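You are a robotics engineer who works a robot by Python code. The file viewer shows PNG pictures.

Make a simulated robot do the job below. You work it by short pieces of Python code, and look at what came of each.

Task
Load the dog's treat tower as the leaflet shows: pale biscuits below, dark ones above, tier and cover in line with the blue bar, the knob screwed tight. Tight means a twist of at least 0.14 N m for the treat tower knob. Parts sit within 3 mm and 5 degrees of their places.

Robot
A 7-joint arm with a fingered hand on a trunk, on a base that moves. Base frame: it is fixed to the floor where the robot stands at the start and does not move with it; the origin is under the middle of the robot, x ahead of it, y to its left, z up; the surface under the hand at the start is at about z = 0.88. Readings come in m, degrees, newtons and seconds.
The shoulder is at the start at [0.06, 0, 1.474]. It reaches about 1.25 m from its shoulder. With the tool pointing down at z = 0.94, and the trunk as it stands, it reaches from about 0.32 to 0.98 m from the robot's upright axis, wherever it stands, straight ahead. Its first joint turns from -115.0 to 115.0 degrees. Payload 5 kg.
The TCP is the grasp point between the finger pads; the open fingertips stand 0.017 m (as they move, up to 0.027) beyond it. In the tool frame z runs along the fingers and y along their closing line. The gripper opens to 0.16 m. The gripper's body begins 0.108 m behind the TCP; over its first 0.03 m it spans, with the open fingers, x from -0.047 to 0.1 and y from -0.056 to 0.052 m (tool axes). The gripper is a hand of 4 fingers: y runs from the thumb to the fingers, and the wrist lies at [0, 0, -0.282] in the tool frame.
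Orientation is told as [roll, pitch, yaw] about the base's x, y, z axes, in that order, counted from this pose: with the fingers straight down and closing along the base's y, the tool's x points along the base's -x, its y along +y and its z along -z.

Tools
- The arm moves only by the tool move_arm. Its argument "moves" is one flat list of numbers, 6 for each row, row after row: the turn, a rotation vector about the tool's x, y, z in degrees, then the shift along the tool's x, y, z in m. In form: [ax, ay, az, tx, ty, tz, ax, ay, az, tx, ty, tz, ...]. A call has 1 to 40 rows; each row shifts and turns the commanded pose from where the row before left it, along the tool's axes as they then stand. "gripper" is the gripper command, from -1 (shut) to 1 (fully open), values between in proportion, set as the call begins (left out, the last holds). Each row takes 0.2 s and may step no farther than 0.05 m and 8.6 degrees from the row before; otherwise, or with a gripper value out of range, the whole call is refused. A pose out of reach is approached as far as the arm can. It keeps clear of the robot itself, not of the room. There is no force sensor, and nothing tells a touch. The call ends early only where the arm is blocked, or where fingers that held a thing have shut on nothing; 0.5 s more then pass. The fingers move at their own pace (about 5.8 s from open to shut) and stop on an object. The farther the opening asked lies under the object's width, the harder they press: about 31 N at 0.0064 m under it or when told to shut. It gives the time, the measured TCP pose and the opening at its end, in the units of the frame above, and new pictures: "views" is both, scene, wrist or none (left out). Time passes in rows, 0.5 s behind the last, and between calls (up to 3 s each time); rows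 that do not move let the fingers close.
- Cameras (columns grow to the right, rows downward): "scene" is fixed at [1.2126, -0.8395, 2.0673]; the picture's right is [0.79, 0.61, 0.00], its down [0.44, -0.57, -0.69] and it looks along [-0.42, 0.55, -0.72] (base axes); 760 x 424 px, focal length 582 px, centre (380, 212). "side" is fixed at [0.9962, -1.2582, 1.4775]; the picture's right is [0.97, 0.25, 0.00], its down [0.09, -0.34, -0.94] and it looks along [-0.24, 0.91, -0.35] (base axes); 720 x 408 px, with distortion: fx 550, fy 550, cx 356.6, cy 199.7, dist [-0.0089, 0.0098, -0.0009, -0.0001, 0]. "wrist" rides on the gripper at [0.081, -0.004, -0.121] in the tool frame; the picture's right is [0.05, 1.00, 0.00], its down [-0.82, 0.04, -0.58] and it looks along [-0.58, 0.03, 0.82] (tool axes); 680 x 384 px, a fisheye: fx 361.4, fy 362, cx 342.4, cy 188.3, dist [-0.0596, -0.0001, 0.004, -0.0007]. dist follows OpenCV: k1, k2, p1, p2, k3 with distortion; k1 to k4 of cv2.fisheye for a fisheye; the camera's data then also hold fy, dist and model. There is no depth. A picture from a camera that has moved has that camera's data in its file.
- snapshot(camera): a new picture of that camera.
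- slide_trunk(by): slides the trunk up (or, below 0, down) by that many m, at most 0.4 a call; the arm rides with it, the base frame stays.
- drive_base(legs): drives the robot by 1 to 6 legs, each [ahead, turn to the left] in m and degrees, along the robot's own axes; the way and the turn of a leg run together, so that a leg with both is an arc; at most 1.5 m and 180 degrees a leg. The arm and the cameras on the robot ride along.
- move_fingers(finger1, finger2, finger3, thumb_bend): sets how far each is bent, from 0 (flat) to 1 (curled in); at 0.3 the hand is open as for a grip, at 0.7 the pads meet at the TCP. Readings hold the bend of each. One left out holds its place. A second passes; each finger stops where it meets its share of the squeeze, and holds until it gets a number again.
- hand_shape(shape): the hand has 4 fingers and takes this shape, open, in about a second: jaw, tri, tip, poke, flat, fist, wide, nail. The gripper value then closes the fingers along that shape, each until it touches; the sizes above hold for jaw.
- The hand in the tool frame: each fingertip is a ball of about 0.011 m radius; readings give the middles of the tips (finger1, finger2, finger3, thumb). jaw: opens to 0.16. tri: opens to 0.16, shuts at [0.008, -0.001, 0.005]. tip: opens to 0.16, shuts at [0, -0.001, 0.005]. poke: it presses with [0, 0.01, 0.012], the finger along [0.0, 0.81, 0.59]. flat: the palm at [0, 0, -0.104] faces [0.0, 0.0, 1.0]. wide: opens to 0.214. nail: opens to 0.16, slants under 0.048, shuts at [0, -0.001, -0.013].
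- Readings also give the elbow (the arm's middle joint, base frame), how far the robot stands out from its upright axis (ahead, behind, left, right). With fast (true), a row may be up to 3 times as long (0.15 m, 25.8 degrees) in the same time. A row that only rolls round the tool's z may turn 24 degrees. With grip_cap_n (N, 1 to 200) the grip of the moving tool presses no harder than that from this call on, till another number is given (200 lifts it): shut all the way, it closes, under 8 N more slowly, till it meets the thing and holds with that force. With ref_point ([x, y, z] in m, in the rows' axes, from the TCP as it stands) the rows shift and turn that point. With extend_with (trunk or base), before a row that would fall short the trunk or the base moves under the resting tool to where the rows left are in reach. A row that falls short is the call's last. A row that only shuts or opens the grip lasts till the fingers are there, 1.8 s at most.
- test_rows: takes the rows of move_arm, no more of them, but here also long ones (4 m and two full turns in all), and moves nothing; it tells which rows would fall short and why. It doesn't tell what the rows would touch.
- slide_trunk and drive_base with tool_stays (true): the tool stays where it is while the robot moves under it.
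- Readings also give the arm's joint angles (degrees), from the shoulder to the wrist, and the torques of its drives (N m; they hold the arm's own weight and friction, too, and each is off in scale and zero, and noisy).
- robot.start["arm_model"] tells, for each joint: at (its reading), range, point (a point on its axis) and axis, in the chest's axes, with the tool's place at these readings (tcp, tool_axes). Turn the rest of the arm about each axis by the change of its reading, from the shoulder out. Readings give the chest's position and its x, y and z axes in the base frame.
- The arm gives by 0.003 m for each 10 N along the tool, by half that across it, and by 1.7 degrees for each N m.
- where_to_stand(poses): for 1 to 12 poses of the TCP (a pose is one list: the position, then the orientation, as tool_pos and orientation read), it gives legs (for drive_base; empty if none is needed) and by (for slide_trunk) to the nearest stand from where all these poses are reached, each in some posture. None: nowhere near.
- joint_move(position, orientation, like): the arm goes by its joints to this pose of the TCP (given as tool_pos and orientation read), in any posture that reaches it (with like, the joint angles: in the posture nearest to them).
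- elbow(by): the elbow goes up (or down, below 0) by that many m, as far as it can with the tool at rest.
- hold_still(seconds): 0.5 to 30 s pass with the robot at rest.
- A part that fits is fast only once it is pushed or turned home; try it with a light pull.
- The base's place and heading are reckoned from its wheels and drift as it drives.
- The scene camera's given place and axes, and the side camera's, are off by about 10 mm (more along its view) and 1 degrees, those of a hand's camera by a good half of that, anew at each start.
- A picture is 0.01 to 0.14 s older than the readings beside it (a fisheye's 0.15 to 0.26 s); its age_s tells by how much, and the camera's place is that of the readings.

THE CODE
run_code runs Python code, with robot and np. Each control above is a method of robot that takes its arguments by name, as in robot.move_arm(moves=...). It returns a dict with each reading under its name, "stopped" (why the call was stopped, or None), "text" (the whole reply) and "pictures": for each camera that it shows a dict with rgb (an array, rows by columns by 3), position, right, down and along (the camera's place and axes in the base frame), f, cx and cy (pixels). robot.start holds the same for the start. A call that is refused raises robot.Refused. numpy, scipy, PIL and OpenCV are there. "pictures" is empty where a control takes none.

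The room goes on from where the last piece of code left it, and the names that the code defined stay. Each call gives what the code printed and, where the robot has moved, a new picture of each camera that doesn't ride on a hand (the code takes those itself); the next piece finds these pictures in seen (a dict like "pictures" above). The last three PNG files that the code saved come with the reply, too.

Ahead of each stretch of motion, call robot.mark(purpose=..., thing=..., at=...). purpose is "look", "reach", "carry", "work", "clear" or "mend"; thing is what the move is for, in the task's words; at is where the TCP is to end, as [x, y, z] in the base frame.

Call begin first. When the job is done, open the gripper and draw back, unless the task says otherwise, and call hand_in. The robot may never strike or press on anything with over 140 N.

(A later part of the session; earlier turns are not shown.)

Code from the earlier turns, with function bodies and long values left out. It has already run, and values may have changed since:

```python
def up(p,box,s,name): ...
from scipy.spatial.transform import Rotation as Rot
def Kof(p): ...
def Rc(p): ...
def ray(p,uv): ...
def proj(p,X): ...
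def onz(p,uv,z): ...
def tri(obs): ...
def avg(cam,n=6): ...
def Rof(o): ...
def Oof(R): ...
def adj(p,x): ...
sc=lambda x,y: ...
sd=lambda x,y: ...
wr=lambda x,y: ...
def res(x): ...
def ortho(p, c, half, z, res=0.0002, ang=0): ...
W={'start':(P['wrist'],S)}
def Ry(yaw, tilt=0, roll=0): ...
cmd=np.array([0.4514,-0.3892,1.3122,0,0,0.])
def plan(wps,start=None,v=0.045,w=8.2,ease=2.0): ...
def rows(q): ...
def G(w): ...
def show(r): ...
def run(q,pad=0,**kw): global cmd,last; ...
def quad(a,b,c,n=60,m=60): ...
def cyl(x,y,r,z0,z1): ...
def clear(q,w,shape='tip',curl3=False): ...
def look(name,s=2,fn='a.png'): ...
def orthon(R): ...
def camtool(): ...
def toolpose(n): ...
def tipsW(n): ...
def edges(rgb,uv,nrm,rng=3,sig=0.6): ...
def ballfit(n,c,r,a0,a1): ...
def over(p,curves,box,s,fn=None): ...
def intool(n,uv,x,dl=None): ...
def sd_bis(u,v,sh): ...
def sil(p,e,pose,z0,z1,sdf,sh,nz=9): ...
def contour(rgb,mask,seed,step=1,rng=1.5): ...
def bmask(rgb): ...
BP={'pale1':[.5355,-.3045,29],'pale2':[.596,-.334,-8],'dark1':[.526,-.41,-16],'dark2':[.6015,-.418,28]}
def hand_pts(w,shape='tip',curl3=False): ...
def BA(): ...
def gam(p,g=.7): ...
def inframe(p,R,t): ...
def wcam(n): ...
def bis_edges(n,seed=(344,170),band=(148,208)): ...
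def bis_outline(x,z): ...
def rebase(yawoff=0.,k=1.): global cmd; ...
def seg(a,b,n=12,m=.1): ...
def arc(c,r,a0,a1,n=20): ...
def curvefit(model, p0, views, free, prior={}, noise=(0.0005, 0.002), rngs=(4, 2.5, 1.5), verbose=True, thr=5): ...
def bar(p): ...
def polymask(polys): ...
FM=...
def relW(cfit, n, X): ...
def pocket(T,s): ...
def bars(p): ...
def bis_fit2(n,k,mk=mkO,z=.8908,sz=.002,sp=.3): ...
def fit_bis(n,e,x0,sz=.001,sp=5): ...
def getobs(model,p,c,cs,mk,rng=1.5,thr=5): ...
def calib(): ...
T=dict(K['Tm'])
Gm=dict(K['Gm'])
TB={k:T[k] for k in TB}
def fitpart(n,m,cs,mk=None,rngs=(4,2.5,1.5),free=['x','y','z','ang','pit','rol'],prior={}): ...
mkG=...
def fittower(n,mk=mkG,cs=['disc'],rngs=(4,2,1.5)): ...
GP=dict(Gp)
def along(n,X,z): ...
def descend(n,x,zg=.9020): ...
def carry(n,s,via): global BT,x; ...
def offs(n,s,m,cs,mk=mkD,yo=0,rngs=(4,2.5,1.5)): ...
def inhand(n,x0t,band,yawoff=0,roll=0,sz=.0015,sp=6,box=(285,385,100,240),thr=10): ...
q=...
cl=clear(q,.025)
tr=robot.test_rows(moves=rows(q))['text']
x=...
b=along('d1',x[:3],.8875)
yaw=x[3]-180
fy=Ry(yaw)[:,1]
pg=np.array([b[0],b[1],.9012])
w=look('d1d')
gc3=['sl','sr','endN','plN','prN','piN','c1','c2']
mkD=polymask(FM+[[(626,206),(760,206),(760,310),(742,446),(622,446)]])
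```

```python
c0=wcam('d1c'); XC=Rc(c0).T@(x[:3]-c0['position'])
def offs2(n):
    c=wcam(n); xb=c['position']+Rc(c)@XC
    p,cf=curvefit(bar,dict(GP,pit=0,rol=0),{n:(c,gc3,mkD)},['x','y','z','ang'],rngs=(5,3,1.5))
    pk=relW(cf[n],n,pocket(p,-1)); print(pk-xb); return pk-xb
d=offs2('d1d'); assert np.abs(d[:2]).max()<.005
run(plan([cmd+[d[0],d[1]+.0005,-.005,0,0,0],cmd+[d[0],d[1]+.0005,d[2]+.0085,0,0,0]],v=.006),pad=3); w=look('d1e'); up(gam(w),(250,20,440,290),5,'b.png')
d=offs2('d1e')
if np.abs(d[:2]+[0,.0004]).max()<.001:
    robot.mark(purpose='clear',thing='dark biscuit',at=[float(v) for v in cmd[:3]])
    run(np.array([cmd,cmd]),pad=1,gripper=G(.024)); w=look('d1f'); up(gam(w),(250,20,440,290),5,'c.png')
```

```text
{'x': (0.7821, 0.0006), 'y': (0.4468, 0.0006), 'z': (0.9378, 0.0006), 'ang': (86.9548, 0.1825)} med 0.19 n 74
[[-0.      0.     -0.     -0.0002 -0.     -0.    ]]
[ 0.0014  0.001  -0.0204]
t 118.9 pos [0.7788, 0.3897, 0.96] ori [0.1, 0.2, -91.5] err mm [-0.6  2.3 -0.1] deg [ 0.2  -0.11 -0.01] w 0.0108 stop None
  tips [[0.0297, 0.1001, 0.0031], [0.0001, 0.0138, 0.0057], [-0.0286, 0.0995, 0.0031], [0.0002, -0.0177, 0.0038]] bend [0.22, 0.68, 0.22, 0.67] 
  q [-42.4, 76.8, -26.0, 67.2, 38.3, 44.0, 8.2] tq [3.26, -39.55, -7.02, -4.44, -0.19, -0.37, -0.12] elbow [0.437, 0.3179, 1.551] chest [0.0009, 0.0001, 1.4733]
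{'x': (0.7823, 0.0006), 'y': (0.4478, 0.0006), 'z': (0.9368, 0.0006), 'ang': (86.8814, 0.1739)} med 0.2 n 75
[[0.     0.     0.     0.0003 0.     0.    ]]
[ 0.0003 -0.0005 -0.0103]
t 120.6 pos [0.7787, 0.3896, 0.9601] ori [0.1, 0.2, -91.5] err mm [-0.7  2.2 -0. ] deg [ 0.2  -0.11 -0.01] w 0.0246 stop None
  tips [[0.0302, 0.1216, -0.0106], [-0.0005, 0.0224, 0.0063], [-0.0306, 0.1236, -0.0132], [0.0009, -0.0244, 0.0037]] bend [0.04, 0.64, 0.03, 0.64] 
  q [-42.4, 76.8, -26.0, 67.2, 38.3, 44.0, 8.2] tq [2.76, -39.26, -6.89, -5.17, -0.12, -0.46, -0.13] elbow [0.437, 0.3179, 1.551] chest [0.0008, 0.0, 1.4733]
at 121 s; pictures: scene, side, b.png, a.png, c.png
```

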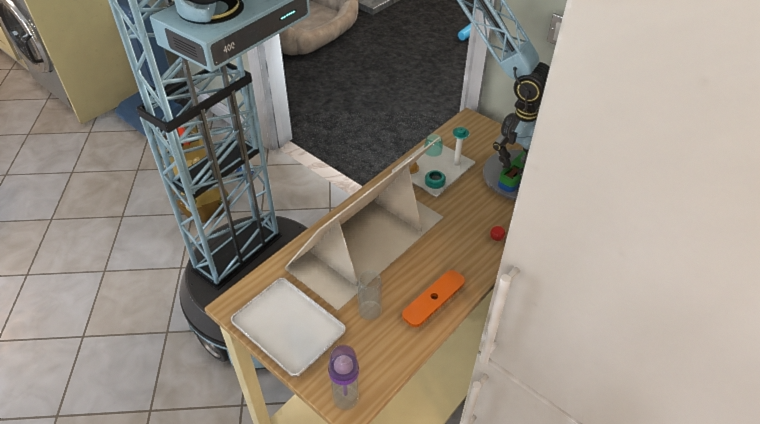

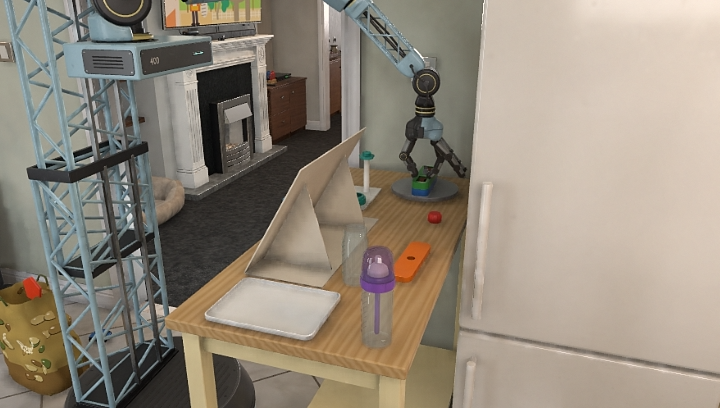

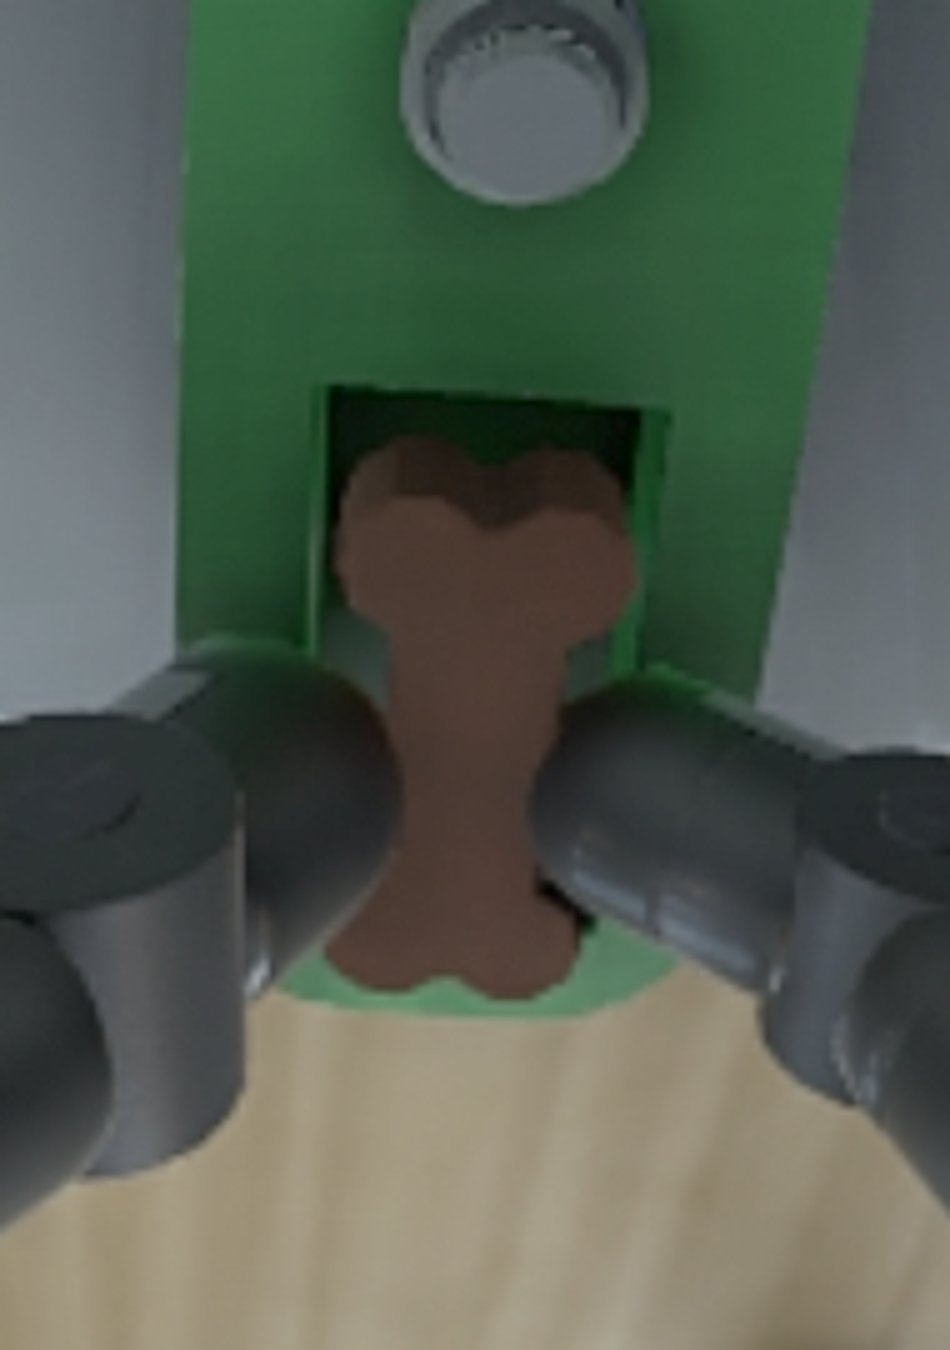

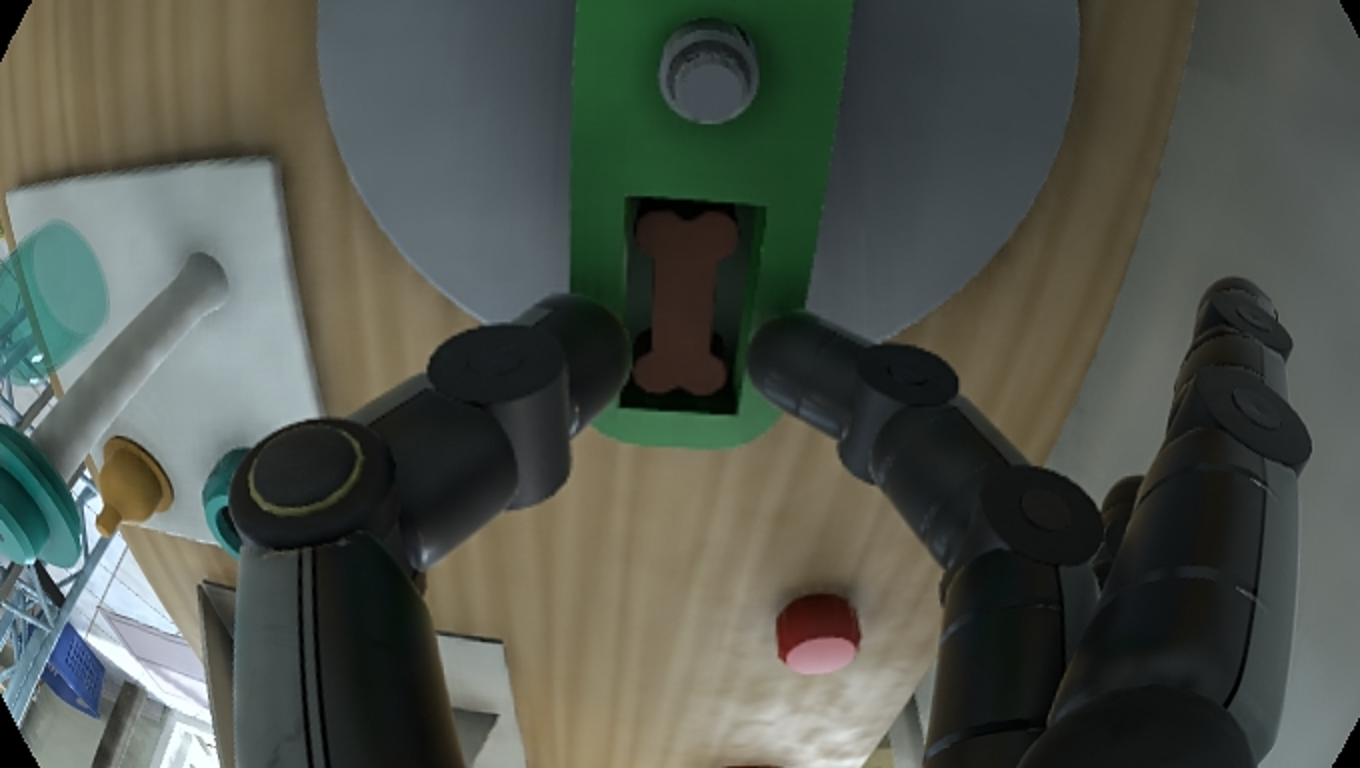

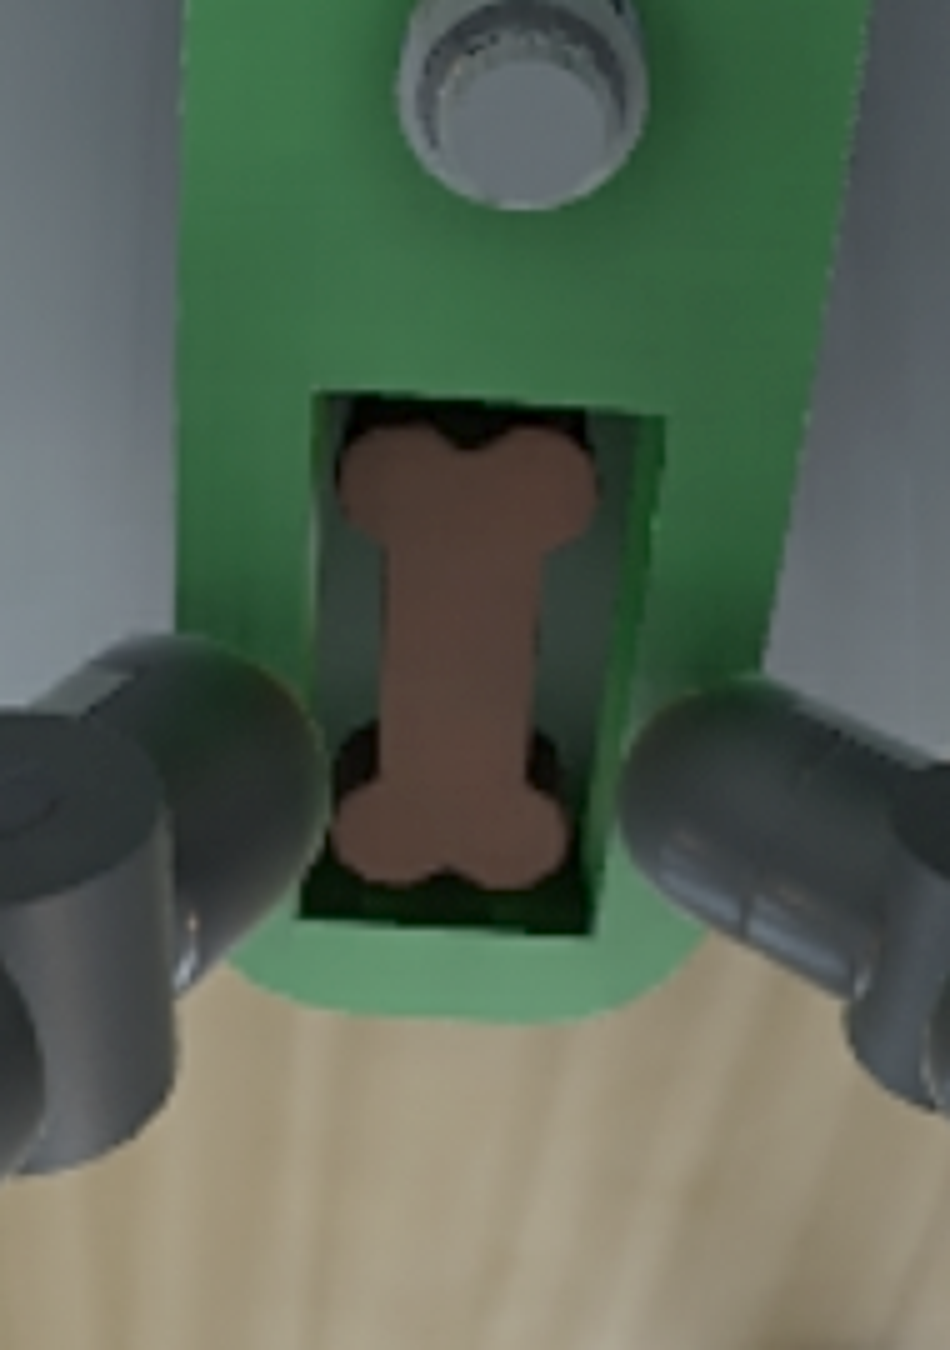

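```python
robot.mark(purpose='reach',thing='orange cover',at=[0.8245,-0.085,0.9])
run(plan([(0.779,0.382,0.995,-91.7),(0.785,0.29,1.015,-93)]),gripper=1)
last=robot.hand_shape(shape='jaw'); show(last)
q=plan([(0.818,-0.04,.99,-96.5),(0.8245,-0.085,.94,-96.9)],v=.028); cl=clear(q,.1,'jaw'); print(len(q),cl,clear(q,.16,'jaw'))
run(q,pad=3,gripper=G(.068)); w=look('o1')
mkJ=polymask([[(930,768),(810,470),(835,350),(860,200),(920,180),(1260,400),(1280,768)],[(160,768),(160,450),(430,280),(510,285),(535,360),(480,500),(440,768)]])
Om=dict(TB,x=.8245,y=-.085,z=.890,ang=83.1,h=.0125,rh=.0095)
X=onz(wcam('o1'),proj(wcam('o1'),[.8245,-.085,.89]),.89)
oc=['sl','sr','endN','hole','c1','c2']
Op,OT_=fitpart('o1',Om,oc,mkJ,rngs=(7,4,2,1.5),free=['x','y','z','ang'])
over(w,[proj(wcam('o1'),np.vstack([bar(Op)[k] for k in oc]))],(240,0,460,300),4,'b.png')
```

```text
t 122.3 pos [0.7836, 0.2907, 1.0149] ori [0.0, 0.2, -92.6] err mm [-1.4  0.7 -0.1] deg [ 0.2  -0.01  0.4 ] w 0.1098 stop None
  tips [[0.0305, 0.1253, -0.0154], [0.0, 0.0693, 0.0073], [-0.0302, 0.1248, -0.0143], [-0.0006, -0.0694, 0.0049]] bend [0.01, 0.41, 0.01, 0.44] 
  q [-37.7, 68.8, -26.1, 78.3, 38.3, 41.7, -0.2] tq [2.35, -37.61, -7.67, -4.64, -0.31, -0.23, -0.08] elbow [0.4535, 0.2796, 1.6176] chest [0.0004, 0.0007, 1.4739]
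t 123.2 pos [0.7847, 0.2901, 1.0147] ori [0.0, 0.1, -93.0] err mm [-0.3  0.1 -0.3] deg [ 0.1  -0.01 -0.  ] w 0.1602 stop None
  tips [[0.0301, 0.0919, 0.0057], [0.0002, 0.0895, 0.0066], [-0.0305, 0.0917, 0.0058], [0.0, -0.0937, 0.004]] bend [0.29, 0.3, 0.29, 0.27] 
  q [-37.8, 68.9, -26.3, 78.2, 38.4, 41.8, 0.3] tq [3.0, -38.55, -7.39, -5.08, -0.05, -0.44, -0.15] elbow [0.45, 0.2805, 1.621] chest [0.0003, 0.0005, 1.4739]
18 {'glass': (0.078, 17, (-0.037, -0.046, -0.114)), 'fridge': (0.04, 15, (0.03, 0.068, -0.011))} {'glass': (0.078, 17, (-0.037, -0.046, -0.114)), 'fridge': (0.019, 15, (0.03, 0.09, 0.0))}
t 127.2 pos [0.8251, -0.0858, 0.9414] ori [-0.1, 0.1, -96.7] err mm [ 0.6 -0.8  1.4] deg [0.11 0.09 0.2 ] w 0.0683 stop None
  tips [[0.0302, 0.0441, 0.0061], [0.0004, 0.0453, 0.0053], [-0.0298, 0.0439, 0.0059], [0.0007, -0.0471, 0.0035]] bend [0.53, 0.53, 0.53, 0.53] 
  q [-7.8, 74.5, -23.2, 76.0, 38.9, 37.5, -24.5] tq [2.87, -38.82, -6.67, -3.8, -0.08, -0.41, -0.18] elbow [0.551, 0.0524, 1.5673] chest [-0.0003, 0.0007, 1.4745]
o1 [ 0.8242 -0.0838  0.8908] ang/pit/rol [82.8  0.   0. ] in tool [ 0.0019 -0.001   0.0506] tool [ -0.13  -0.07 -96.86]
at 127 s; pictures: scene, side, a.png, b.png
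```

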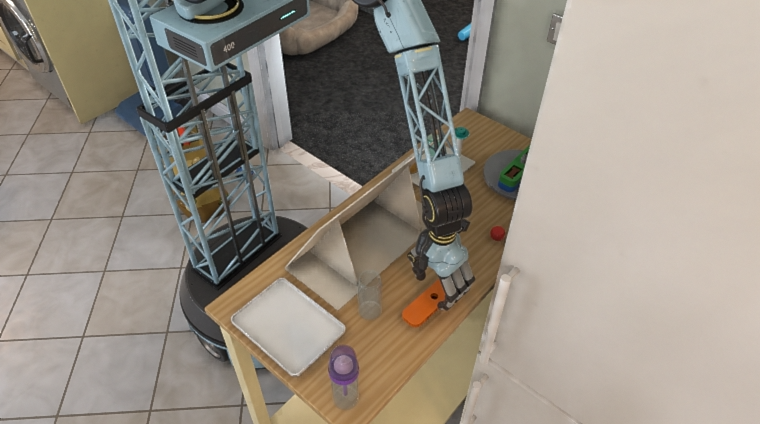

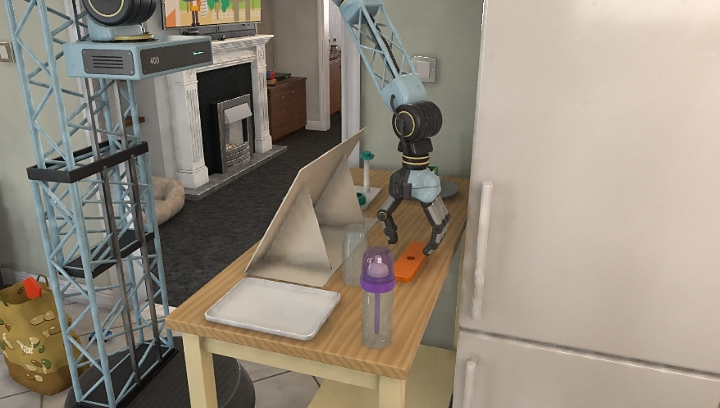

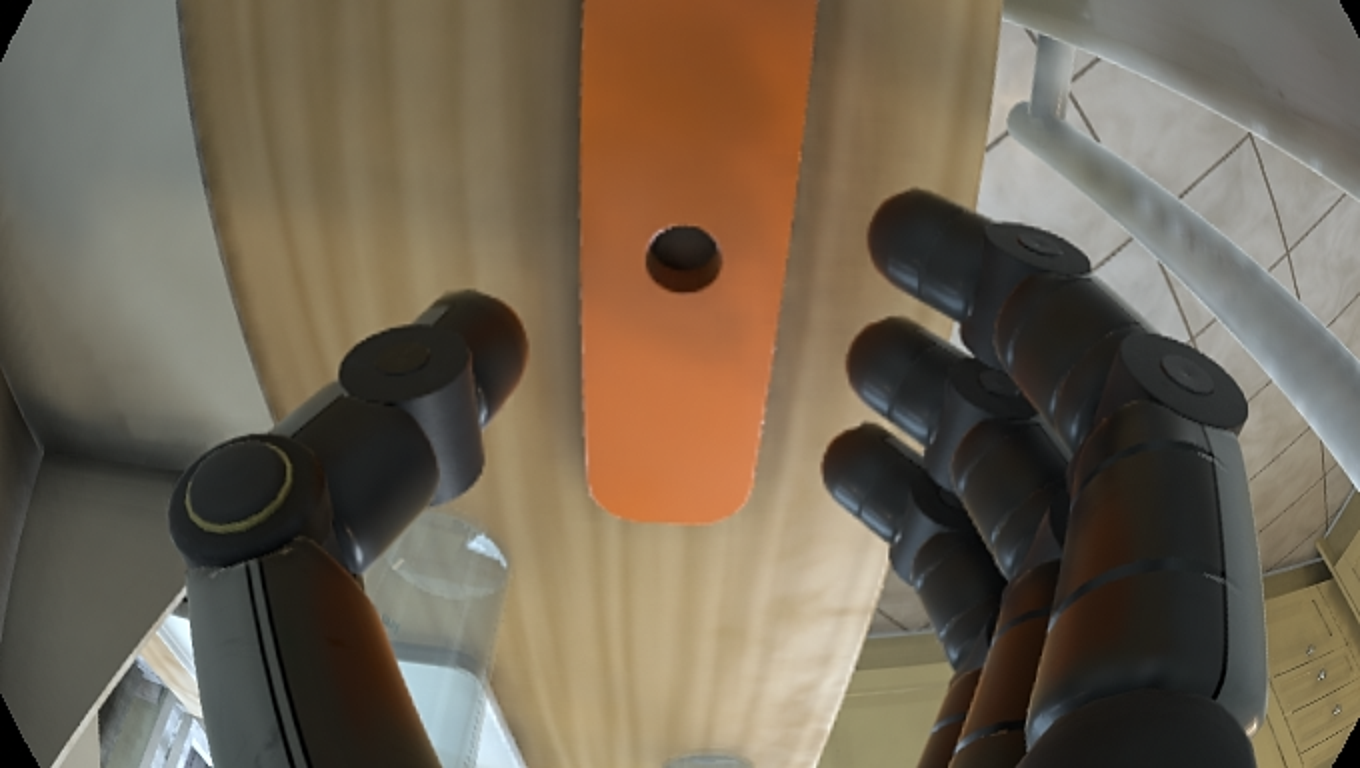

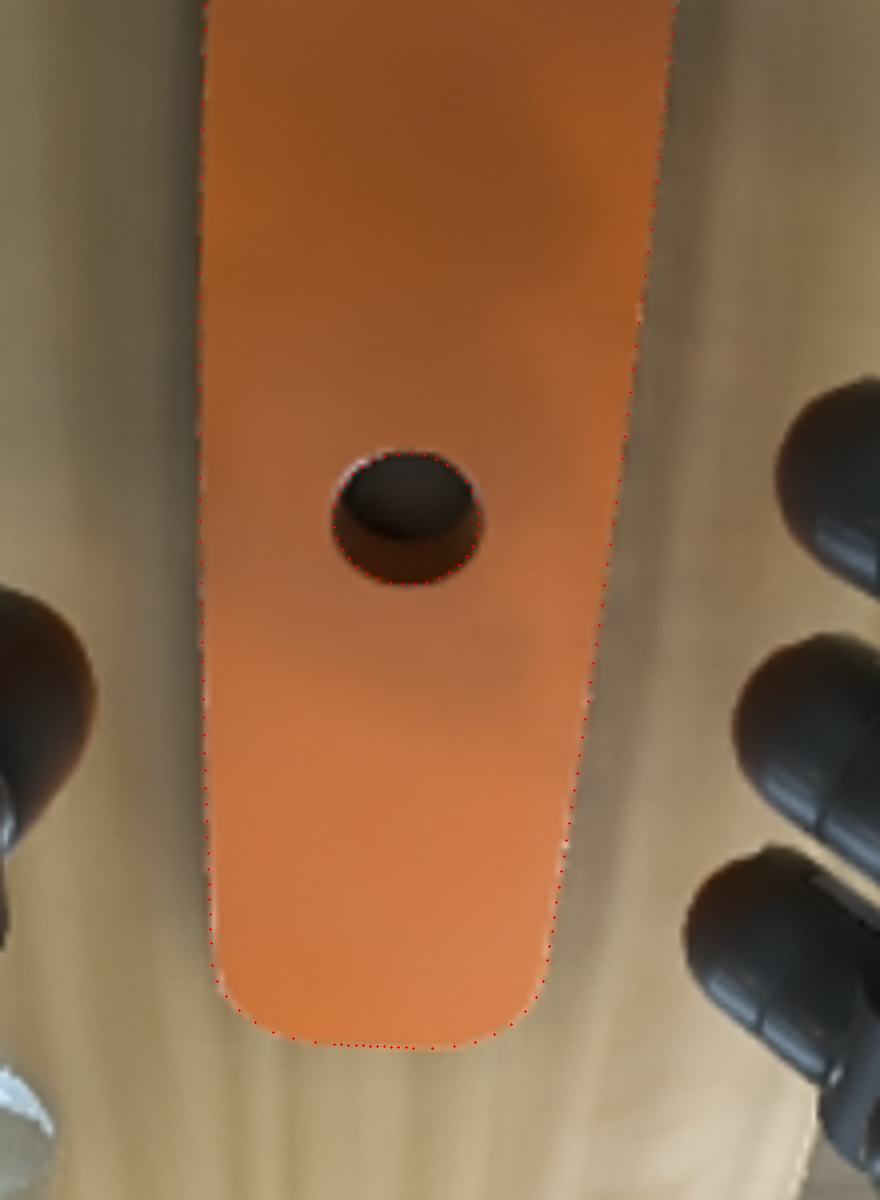

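```python
rebase(.1,.8)
run(plan([(0.8247,-0.0838,0.915,-97.2),(0.8247,-0.0838,0.8998,-97.2)],v=.015))
run(np.array([cmd,cmd]),pad=1,gripper=-1,grip_cap_n=14); w=look('o2'); up(avg('side'),(360,190,480,310),7,'b.png')
```

```text
t 128.7 pos [0.8254, -0.081, 0.9007] ori [-0.2, 0.1, -97.4] err mm [0.7 2.8 0.9] deg [ 0.12  0.19 -0.2 ] w 0.0683 stop None
  tips [[0.0302, 0.0441, 0.0061], [0.0004, 0.0453, 0.0053], [-0.0298, 0.0439, 0.0059], [0.0007, -0.0471, 0.0035]] bend [0.53, 0.53, 0.53, 0.53] 
  q [-7.2, 78.4, -22.2, 73.1, 39.1, 36.2, -23.5] tq [3.26, -38.41, -6.07, -3.75, -0.07, -0.45, -0.18] elbow [0.5555, 0.0478, 1.5352] chest [-0.0003, 0.0006, 1.4745]
t 130.2 pos [0.8251, -0.0812, 0.9002] ori [-0.2, 0.1, -97.4] err mm [0.4 2.6 0.4] deg [ 0.12  0.19 -0.2 ] w 0.0492 stop None
  tips [[0.0299, 0.0344, 0.0066], [0.0, 0.0353, 0.006], [-0.0303, 0.0348, 0.0066], [0.0004, -0.0364, 0.0034]] bend [0.58, 0.58, 0.58, 0.58] 
  q [-7.2, 78.4, -22.2, 73.2, 39.1, 36.1, -23.6] tq [2.52, -38.51, -7.13, -3.61, -0.1, -0.27, -0.02] elbow [0.5555, 0.0478, 1.5352] chest [-0.0004, 0.0006, 1.4744]
at 130 s; pictures: scene, side, a.png, b.png
```

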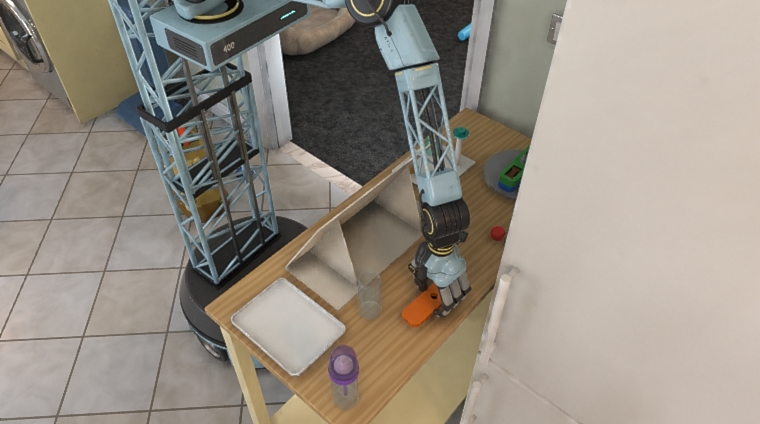

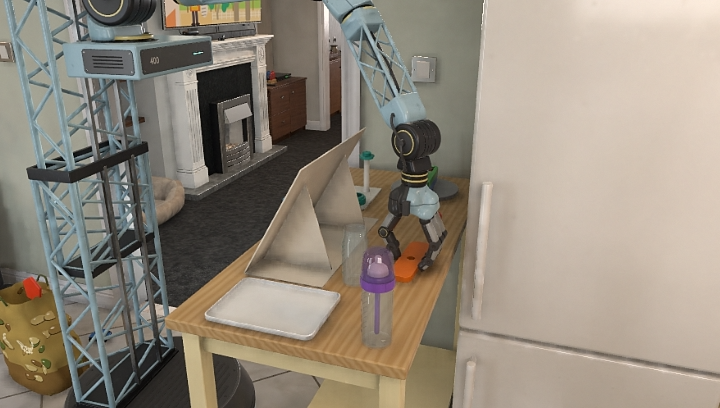

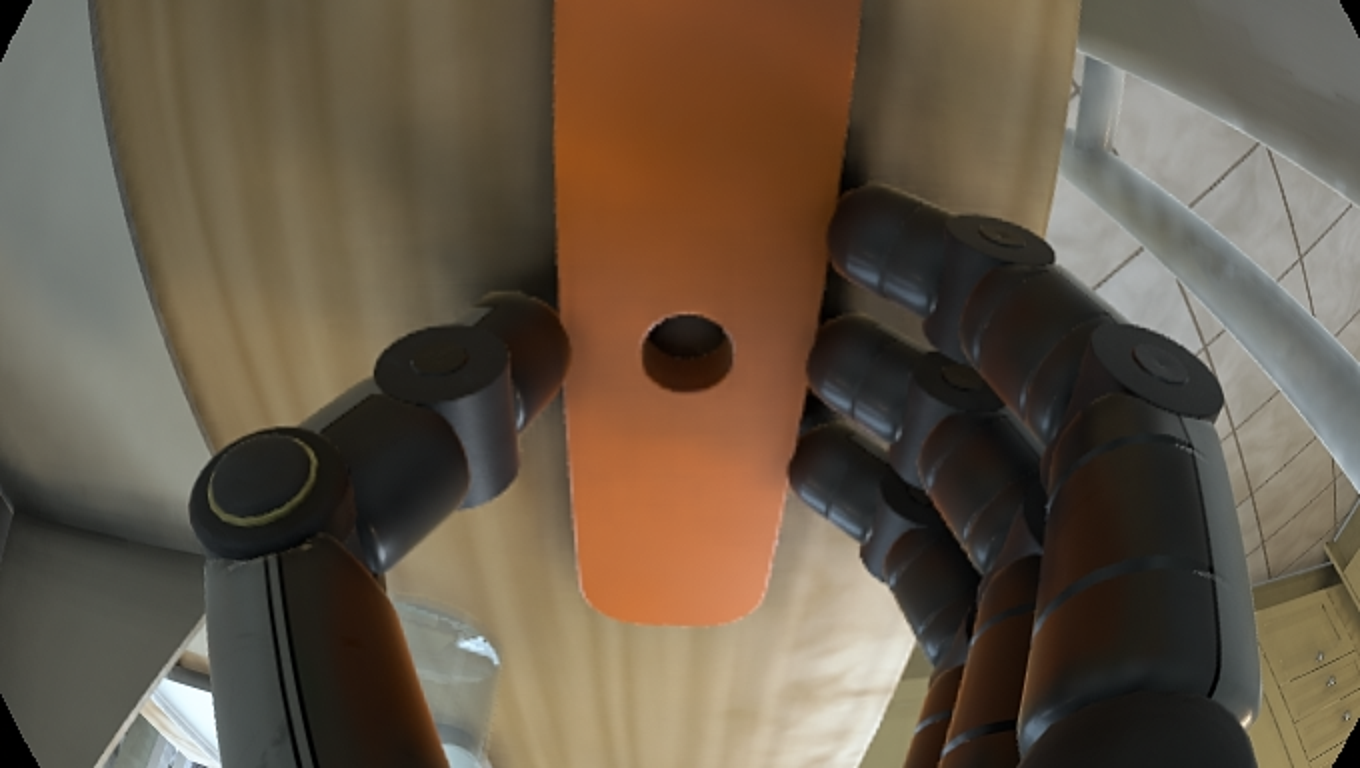

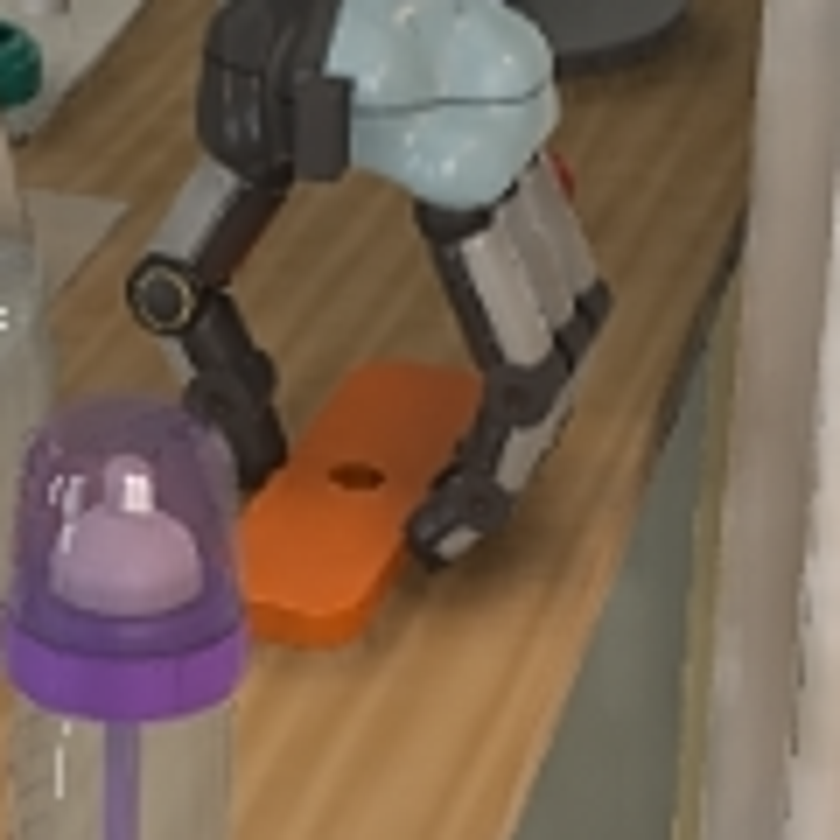

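```python
mkJ=polymask([[(900,768),(780,470),(800,350),(820,200),(880,175),(1240,380),(1280,768)],[(180,768),(180,450),(480,285),(550,285),(578,360),(530,500),(450,768)]])
Op['rh']=.0098
Op,OT_=fitpart('o2',Op,oc,mkJ,rngs=(6,3,2,1.5),free=['x','y','z','ang'])
yaw=cmd[3]+GP['ang']-Op['ang']; tg=np.array([T['x'],T['y'],.988])-Ry(yaw)@OT_
robot.mark(purpose='carry',thing='orange cover',at=[float(tg[0]),float(tg[1]),0.959])
run(np.array([cmd,cmd+[0,0,.005,0,0,0],cmd+[0,0,.013,0,0,0],cmd+[0,0,.022,0,0,0]]))
w=look('o3')
def orange(n): f=W[n][0]['rgb'].astype(float); return (f[...,0]>1.55*f[...,1])&(f[...,0]>70)
iou=(orange('o2')&orange('o3')).sum()/(orange('o2')|orange('o3')).sum(); print(iou)
if iou>.93 and last['width']>.045:
    q=plan([(0.821,-0.07,0.955,-97),(0.80,0.13,1.01,-95),(tg[0],tg[1]-.05,1.012,yaw),(*tg,yaw)],v=.04); print(len(q),clear(q,.05,'jaw'))
    run(q,pad=3); w=look('o4'); up(avg('side'),(370,90,490,210),7,'b.png')
```

```text
o2 [ 0.8247 -0.0845  0.89  ] ang/pit/rol [82.9  0.   0. ] in tool [-0.0034  0.      0.0102] tool [ -0.17  -0.07 -97.24]
t 131.2 pos [0.823, -0.0828, 0.9232] ori [-0.1, 0.1, -97.4] err mm [-1.7  1.   1.4] deg [ 0.11  0.09 -0.2 ] w 0.0492 stop None
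  tips [[0.0299, 0.0344, 0.0066], [0.0, 0.0353, 0.006], [-0.0303, 0.0348, 0.0066], [0.0004, -0.0364, 0.0034]] bend [0.58, 0.58, 0.58, 0.58] 
  q [-7.5, 76.1, -22.4, 74.9, 38.6, 36.6, -23.5] tq [2.13, -38.83, -6.77, -4.61, -0.1, -0.31, -0.07] elbow [0.5497, 0.0474, 1.5549] chest [-0.0007, 0.0006, 1.4745]
0.9840156151086727
18 {'glass': (0.072, 0, (-0.037, -0.046, -0.114)), 'fridge': (0.05, 1, (0.03, 0.059, -0.046))}
t 135.2 pos [0.7821, 0.4497, 0.999] ori [0.0, -0.4, -93.5] err mm [ 0.7 -0.1  0.8] deg [-0.4   0.02 -0.37] w 0.0492 stop None
  tips [[0.0299, 0.0344, 0.0066], [0.0, 0.0353, 0.006], [-0.0303, 0.0348, 0.0066], [0.0004, -0.0364, 0.0034]] bend [0.58, 0.58, 0.58, 0.58] 
  q [-45.7, 77.3, -28.7, 60.3, 37.0, 50.7, 16.7] tq [3.75, -40.73, -7.4, -5.59, -0.16, -0.48, -0.11] elbow [0.4239, 0.3406, 1.5497] chest [-0.0004, 0.0011, 1.4743]
at 135 s; pictures: scene, side, a.png, b.png
```

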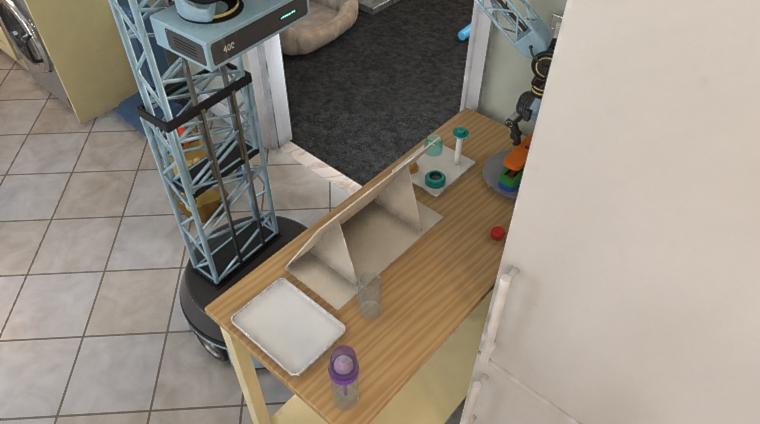

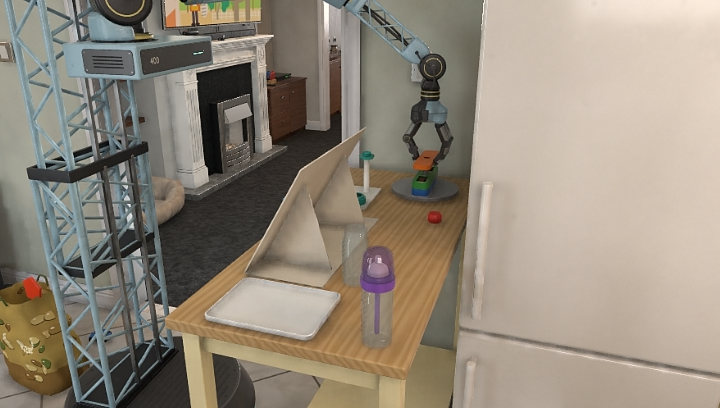

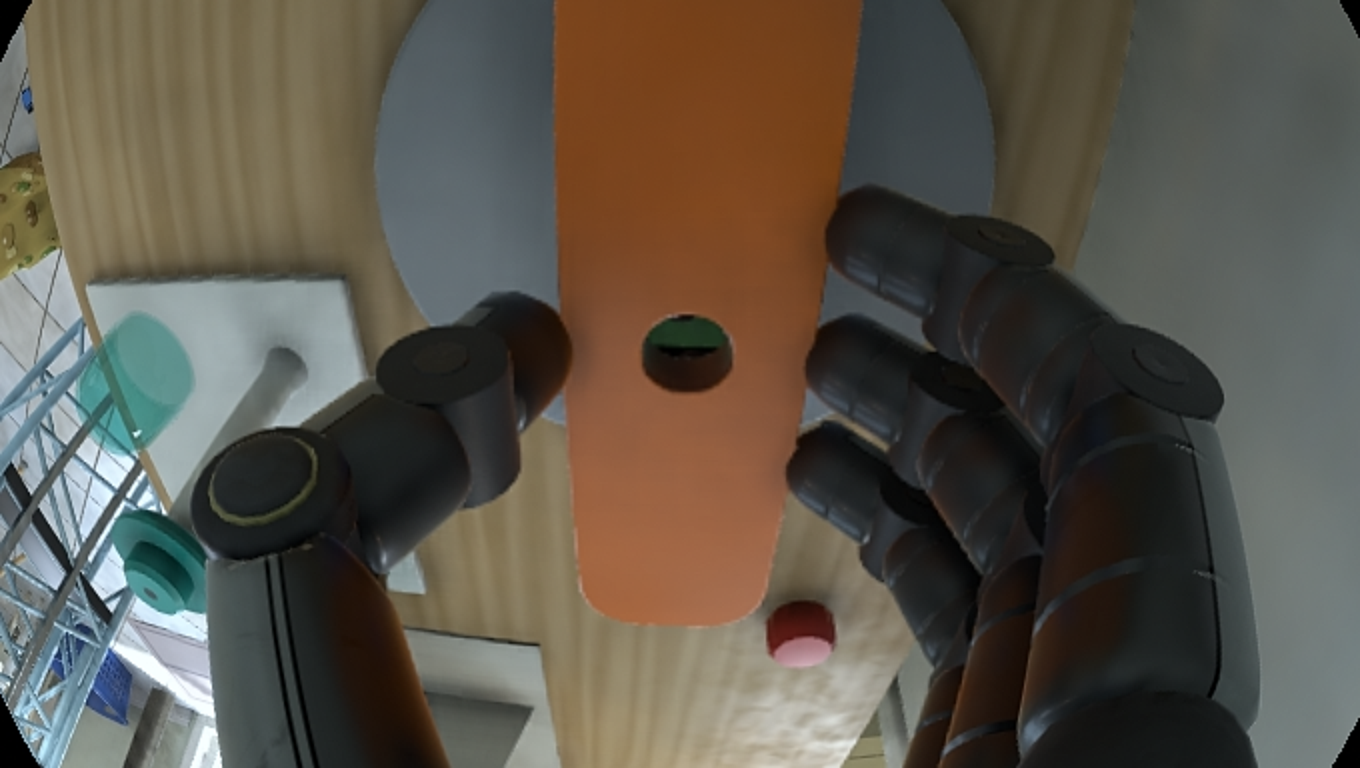

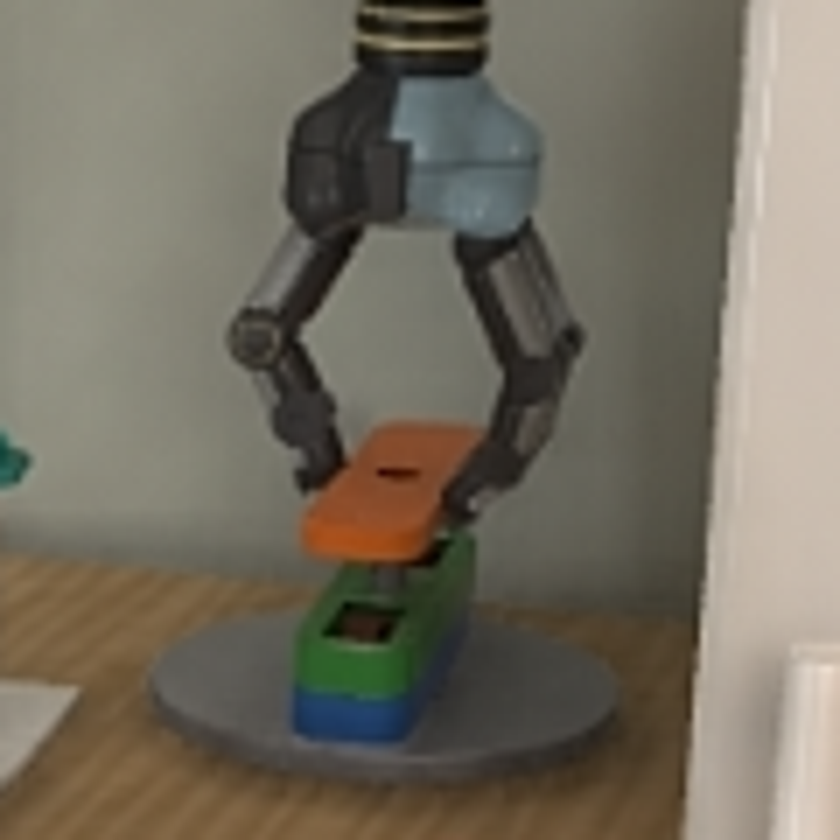

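```python
def cover(n,cs=oc):
    global Op,OT_
    R_,p_=toolpose(n); Op,OT_=fitpart(n,dict(Op,**dict(zip('xyz',p_+R_@OT_)),ang=86.8),cs,mkJ,rngs=(6,3,2,1.5),prior={'pit':(0,.5),'rol':(0,.5)})
    X=fittower(n); d=X-[Op[k] for k in'xyz']; print(d); return X,d
X,d=cover('o4'); assert np.abs(d[:2]).max()<.004
dz=X[2]+Gm['h']+.012-Op['z']; dy=GP['ang']-Op['ang']; print(dz,dy)
run(plan([cmd+[d[0],d[1],-.008,dy,0,0],cmd+[d[0],d[1],dz+.0005,dy,0,0]],v=.007),pad=3); w=look('o5'); up(avg('side'),(380,130,470,210),9,'b.png'); up(gam(w),(290,130,400,240),7,'c.png')
X,d=cover('o5',[k for k in oc if k!='hole'])
```

```text
o4 [0.7845 0.4481 0.989 ] ang/pit/rol [86.92  0.18 -0.15] in tool [-0.0014  0.0025  0.01  ] tool [ -0.    -0.37 -93.37]
{'x': (0.783, 0.0001), 'y': (0.4472, 0.0003), 'z': (0.9152, 0.0003)} med 0.13 n 42
[[-0.  0. -0. -0. -0. -0.]]
[-0.0015 -0.0009 -0.0738]
-0.03944365297770158 0.05881693290965018
t 137.5 pos [0.7816, 0.4516, 0.9676] ori [0.1, -0.3, -93.5] err mm [1.7 2.7 8.4] deg [-0.31 -0.08 -0.43] w 0.0504 stop None
  tips [[0.0298, 0.034, 0.0064], [0.0004, 0.0339, 0.0063], [-0.0302, 0.0338, 0.0047], [0.0, -0.0379, 0.0039]] bend [0.58, 0.58, 0.58, 0.57] 
  q [-45.0, 80.1, -27.8, 58.0, 36.9, 49.6, 17.3] tq [4.3, -31.03, -5.11, -1.43, -0.16, -1.15, -0.25] elbow [0.4259, 0.3362, 1.5225] chest [-0.0016, 0.001, 1.4744]
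o5 [0.7822 0.4534 0.9631] ang/pit/rol [86.68  6.45  0.01] in tool [0.0018 0.0005 0.0045] tool [  0.05  -0.34 -93.35]
{'x': (0.7814, 0.0001), 'y': (0.4462, 0.0003), 'z': (0.9157, 0.0003)} med 0.12 n 41
[[ 0. -0.  0.  0.  0.  0.]]
[-0.0008 -0.0071 -0.0474]
at 138 s; pictures: scene, side, a.png, b.png, c.png
```

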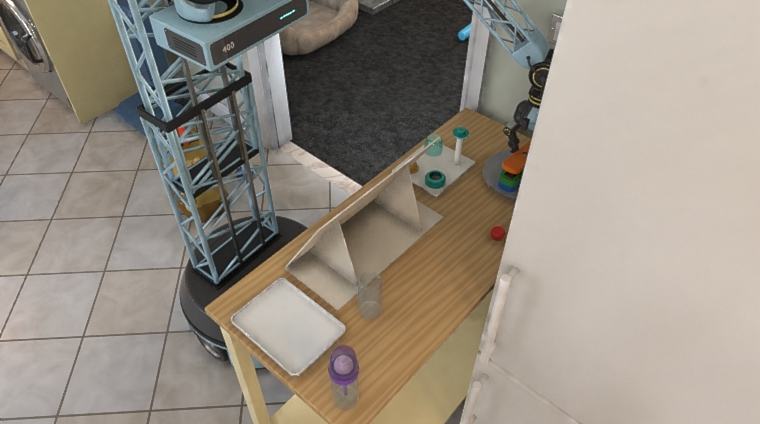

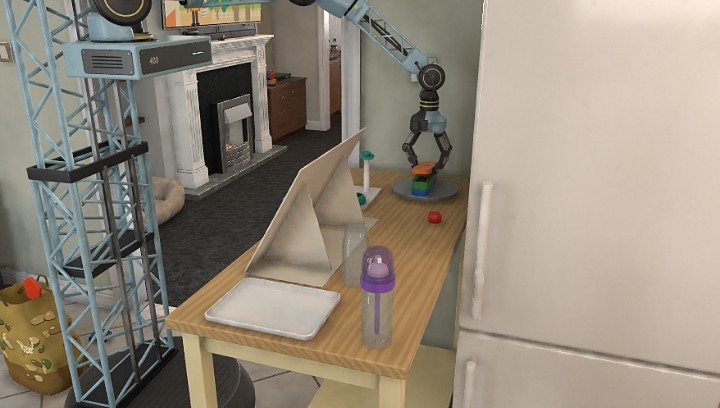

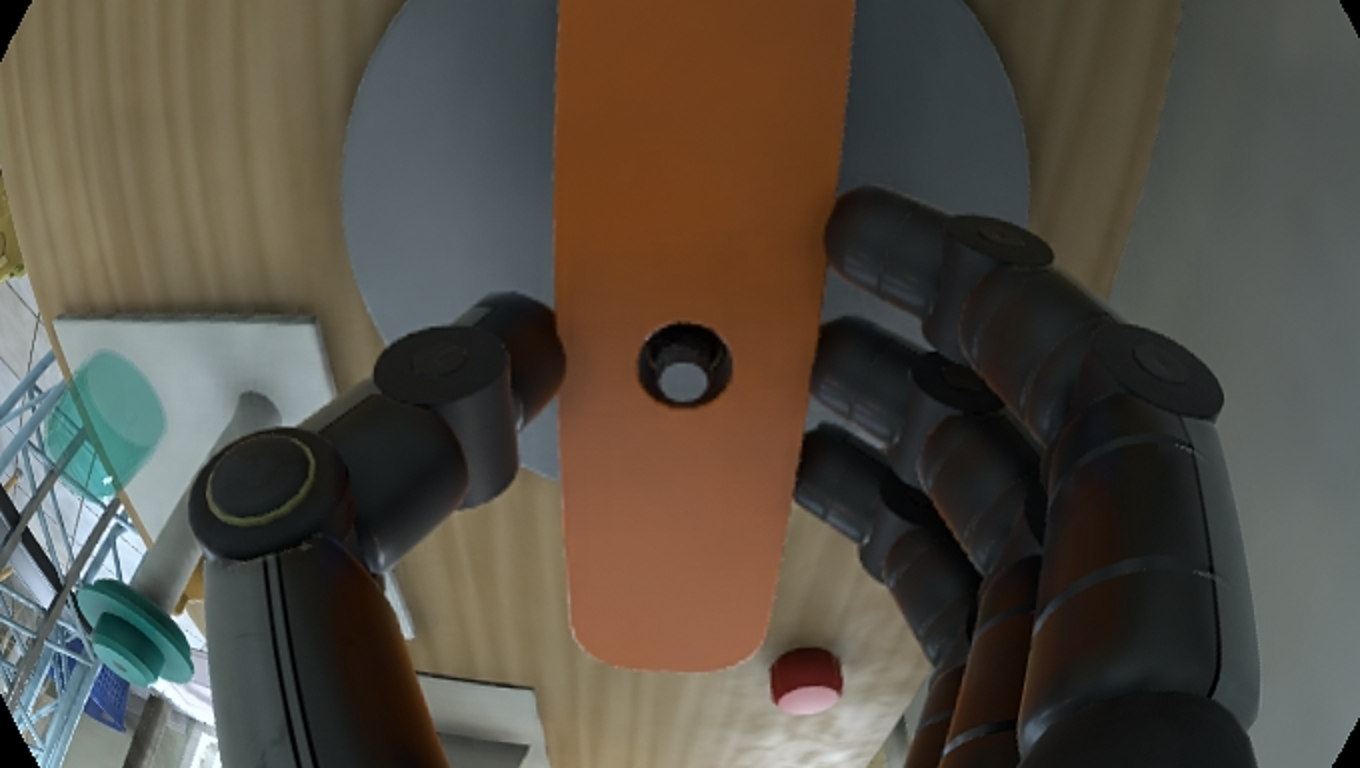

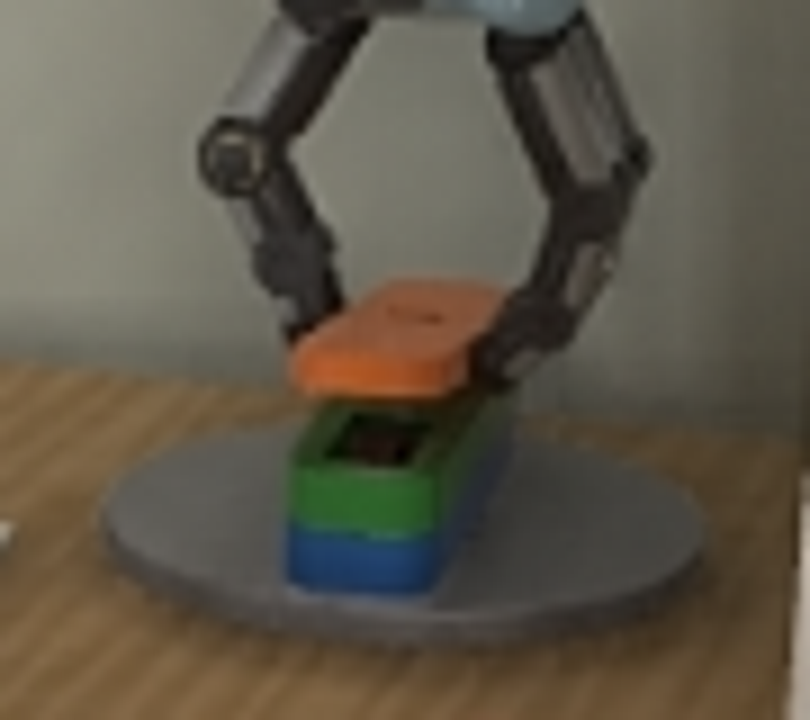

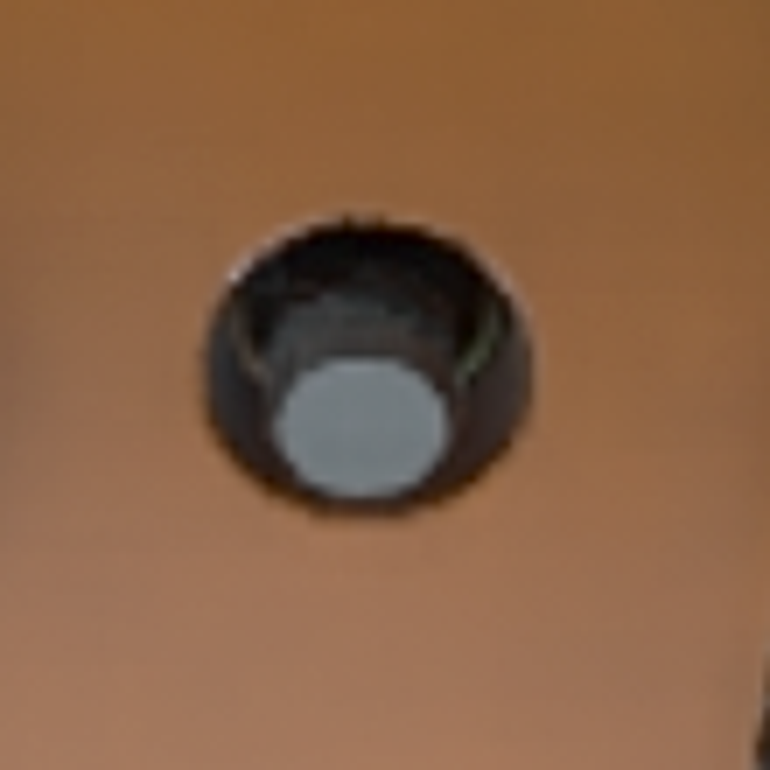

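```python
X5=onz(wcam('o5'),(290+370/7-.5,130+368/7-.5),.962)
best=[]
Op,OT_=fitpart('o5',dict(Op,x=X5[0],y=X5[1],z=.962,pit=8),oc,mkJ,rngs=(5,3,2,1.5))
Tt,_=curvefit(bar,T,{'o5':(wcam('o5'),['disc'],mkG)},['x','y','z'],noise=(1e-6,1e-6))
tp=onz(wcam('o5'),(290+361/7-.5,130+428/7-.5),Tt['z']+T['hp']); print('post top',tp)
Ro=Rot.from_euler('ZYX',[Op['ang'],Op['pit'],Op['rol']],degrees=True).as_matrix(); hb=np.array([Op[k] for k in'xyz'])+Ro@[0,0,-.012]; print('hole bottom',hb)
over(gam(W['o5'][0]),[proj(wcam('o5'),np.vstack([bar(Op)[k] for k in oc])),proj(wcam('o5'),np.vstack([bar(Tt)[k] for k in['disc','ptop']]))],(160,0,530,350),3.5,'a.png')
```

```text
o5 [0.7819 0.4492 0.964 ] ang/pit/rol [86.66  7.65 -0.3 ] in tool [-0.0023  0.0004  0.0036] tool [  0.05  -0.34 -93.35]
{'x': (0.7814, 0.0001), 'y': (0.4462, 0.0003), 'z': (0.9157, 0.0003)} med 0.1 n 40
[[0. 0. 0. 0. 0. 0.]]
post top [0.7814 0.4461 0.9649]
hole bottom [0.7819 0.4476 0.9522]
at 138 s; pictures: a.png
```

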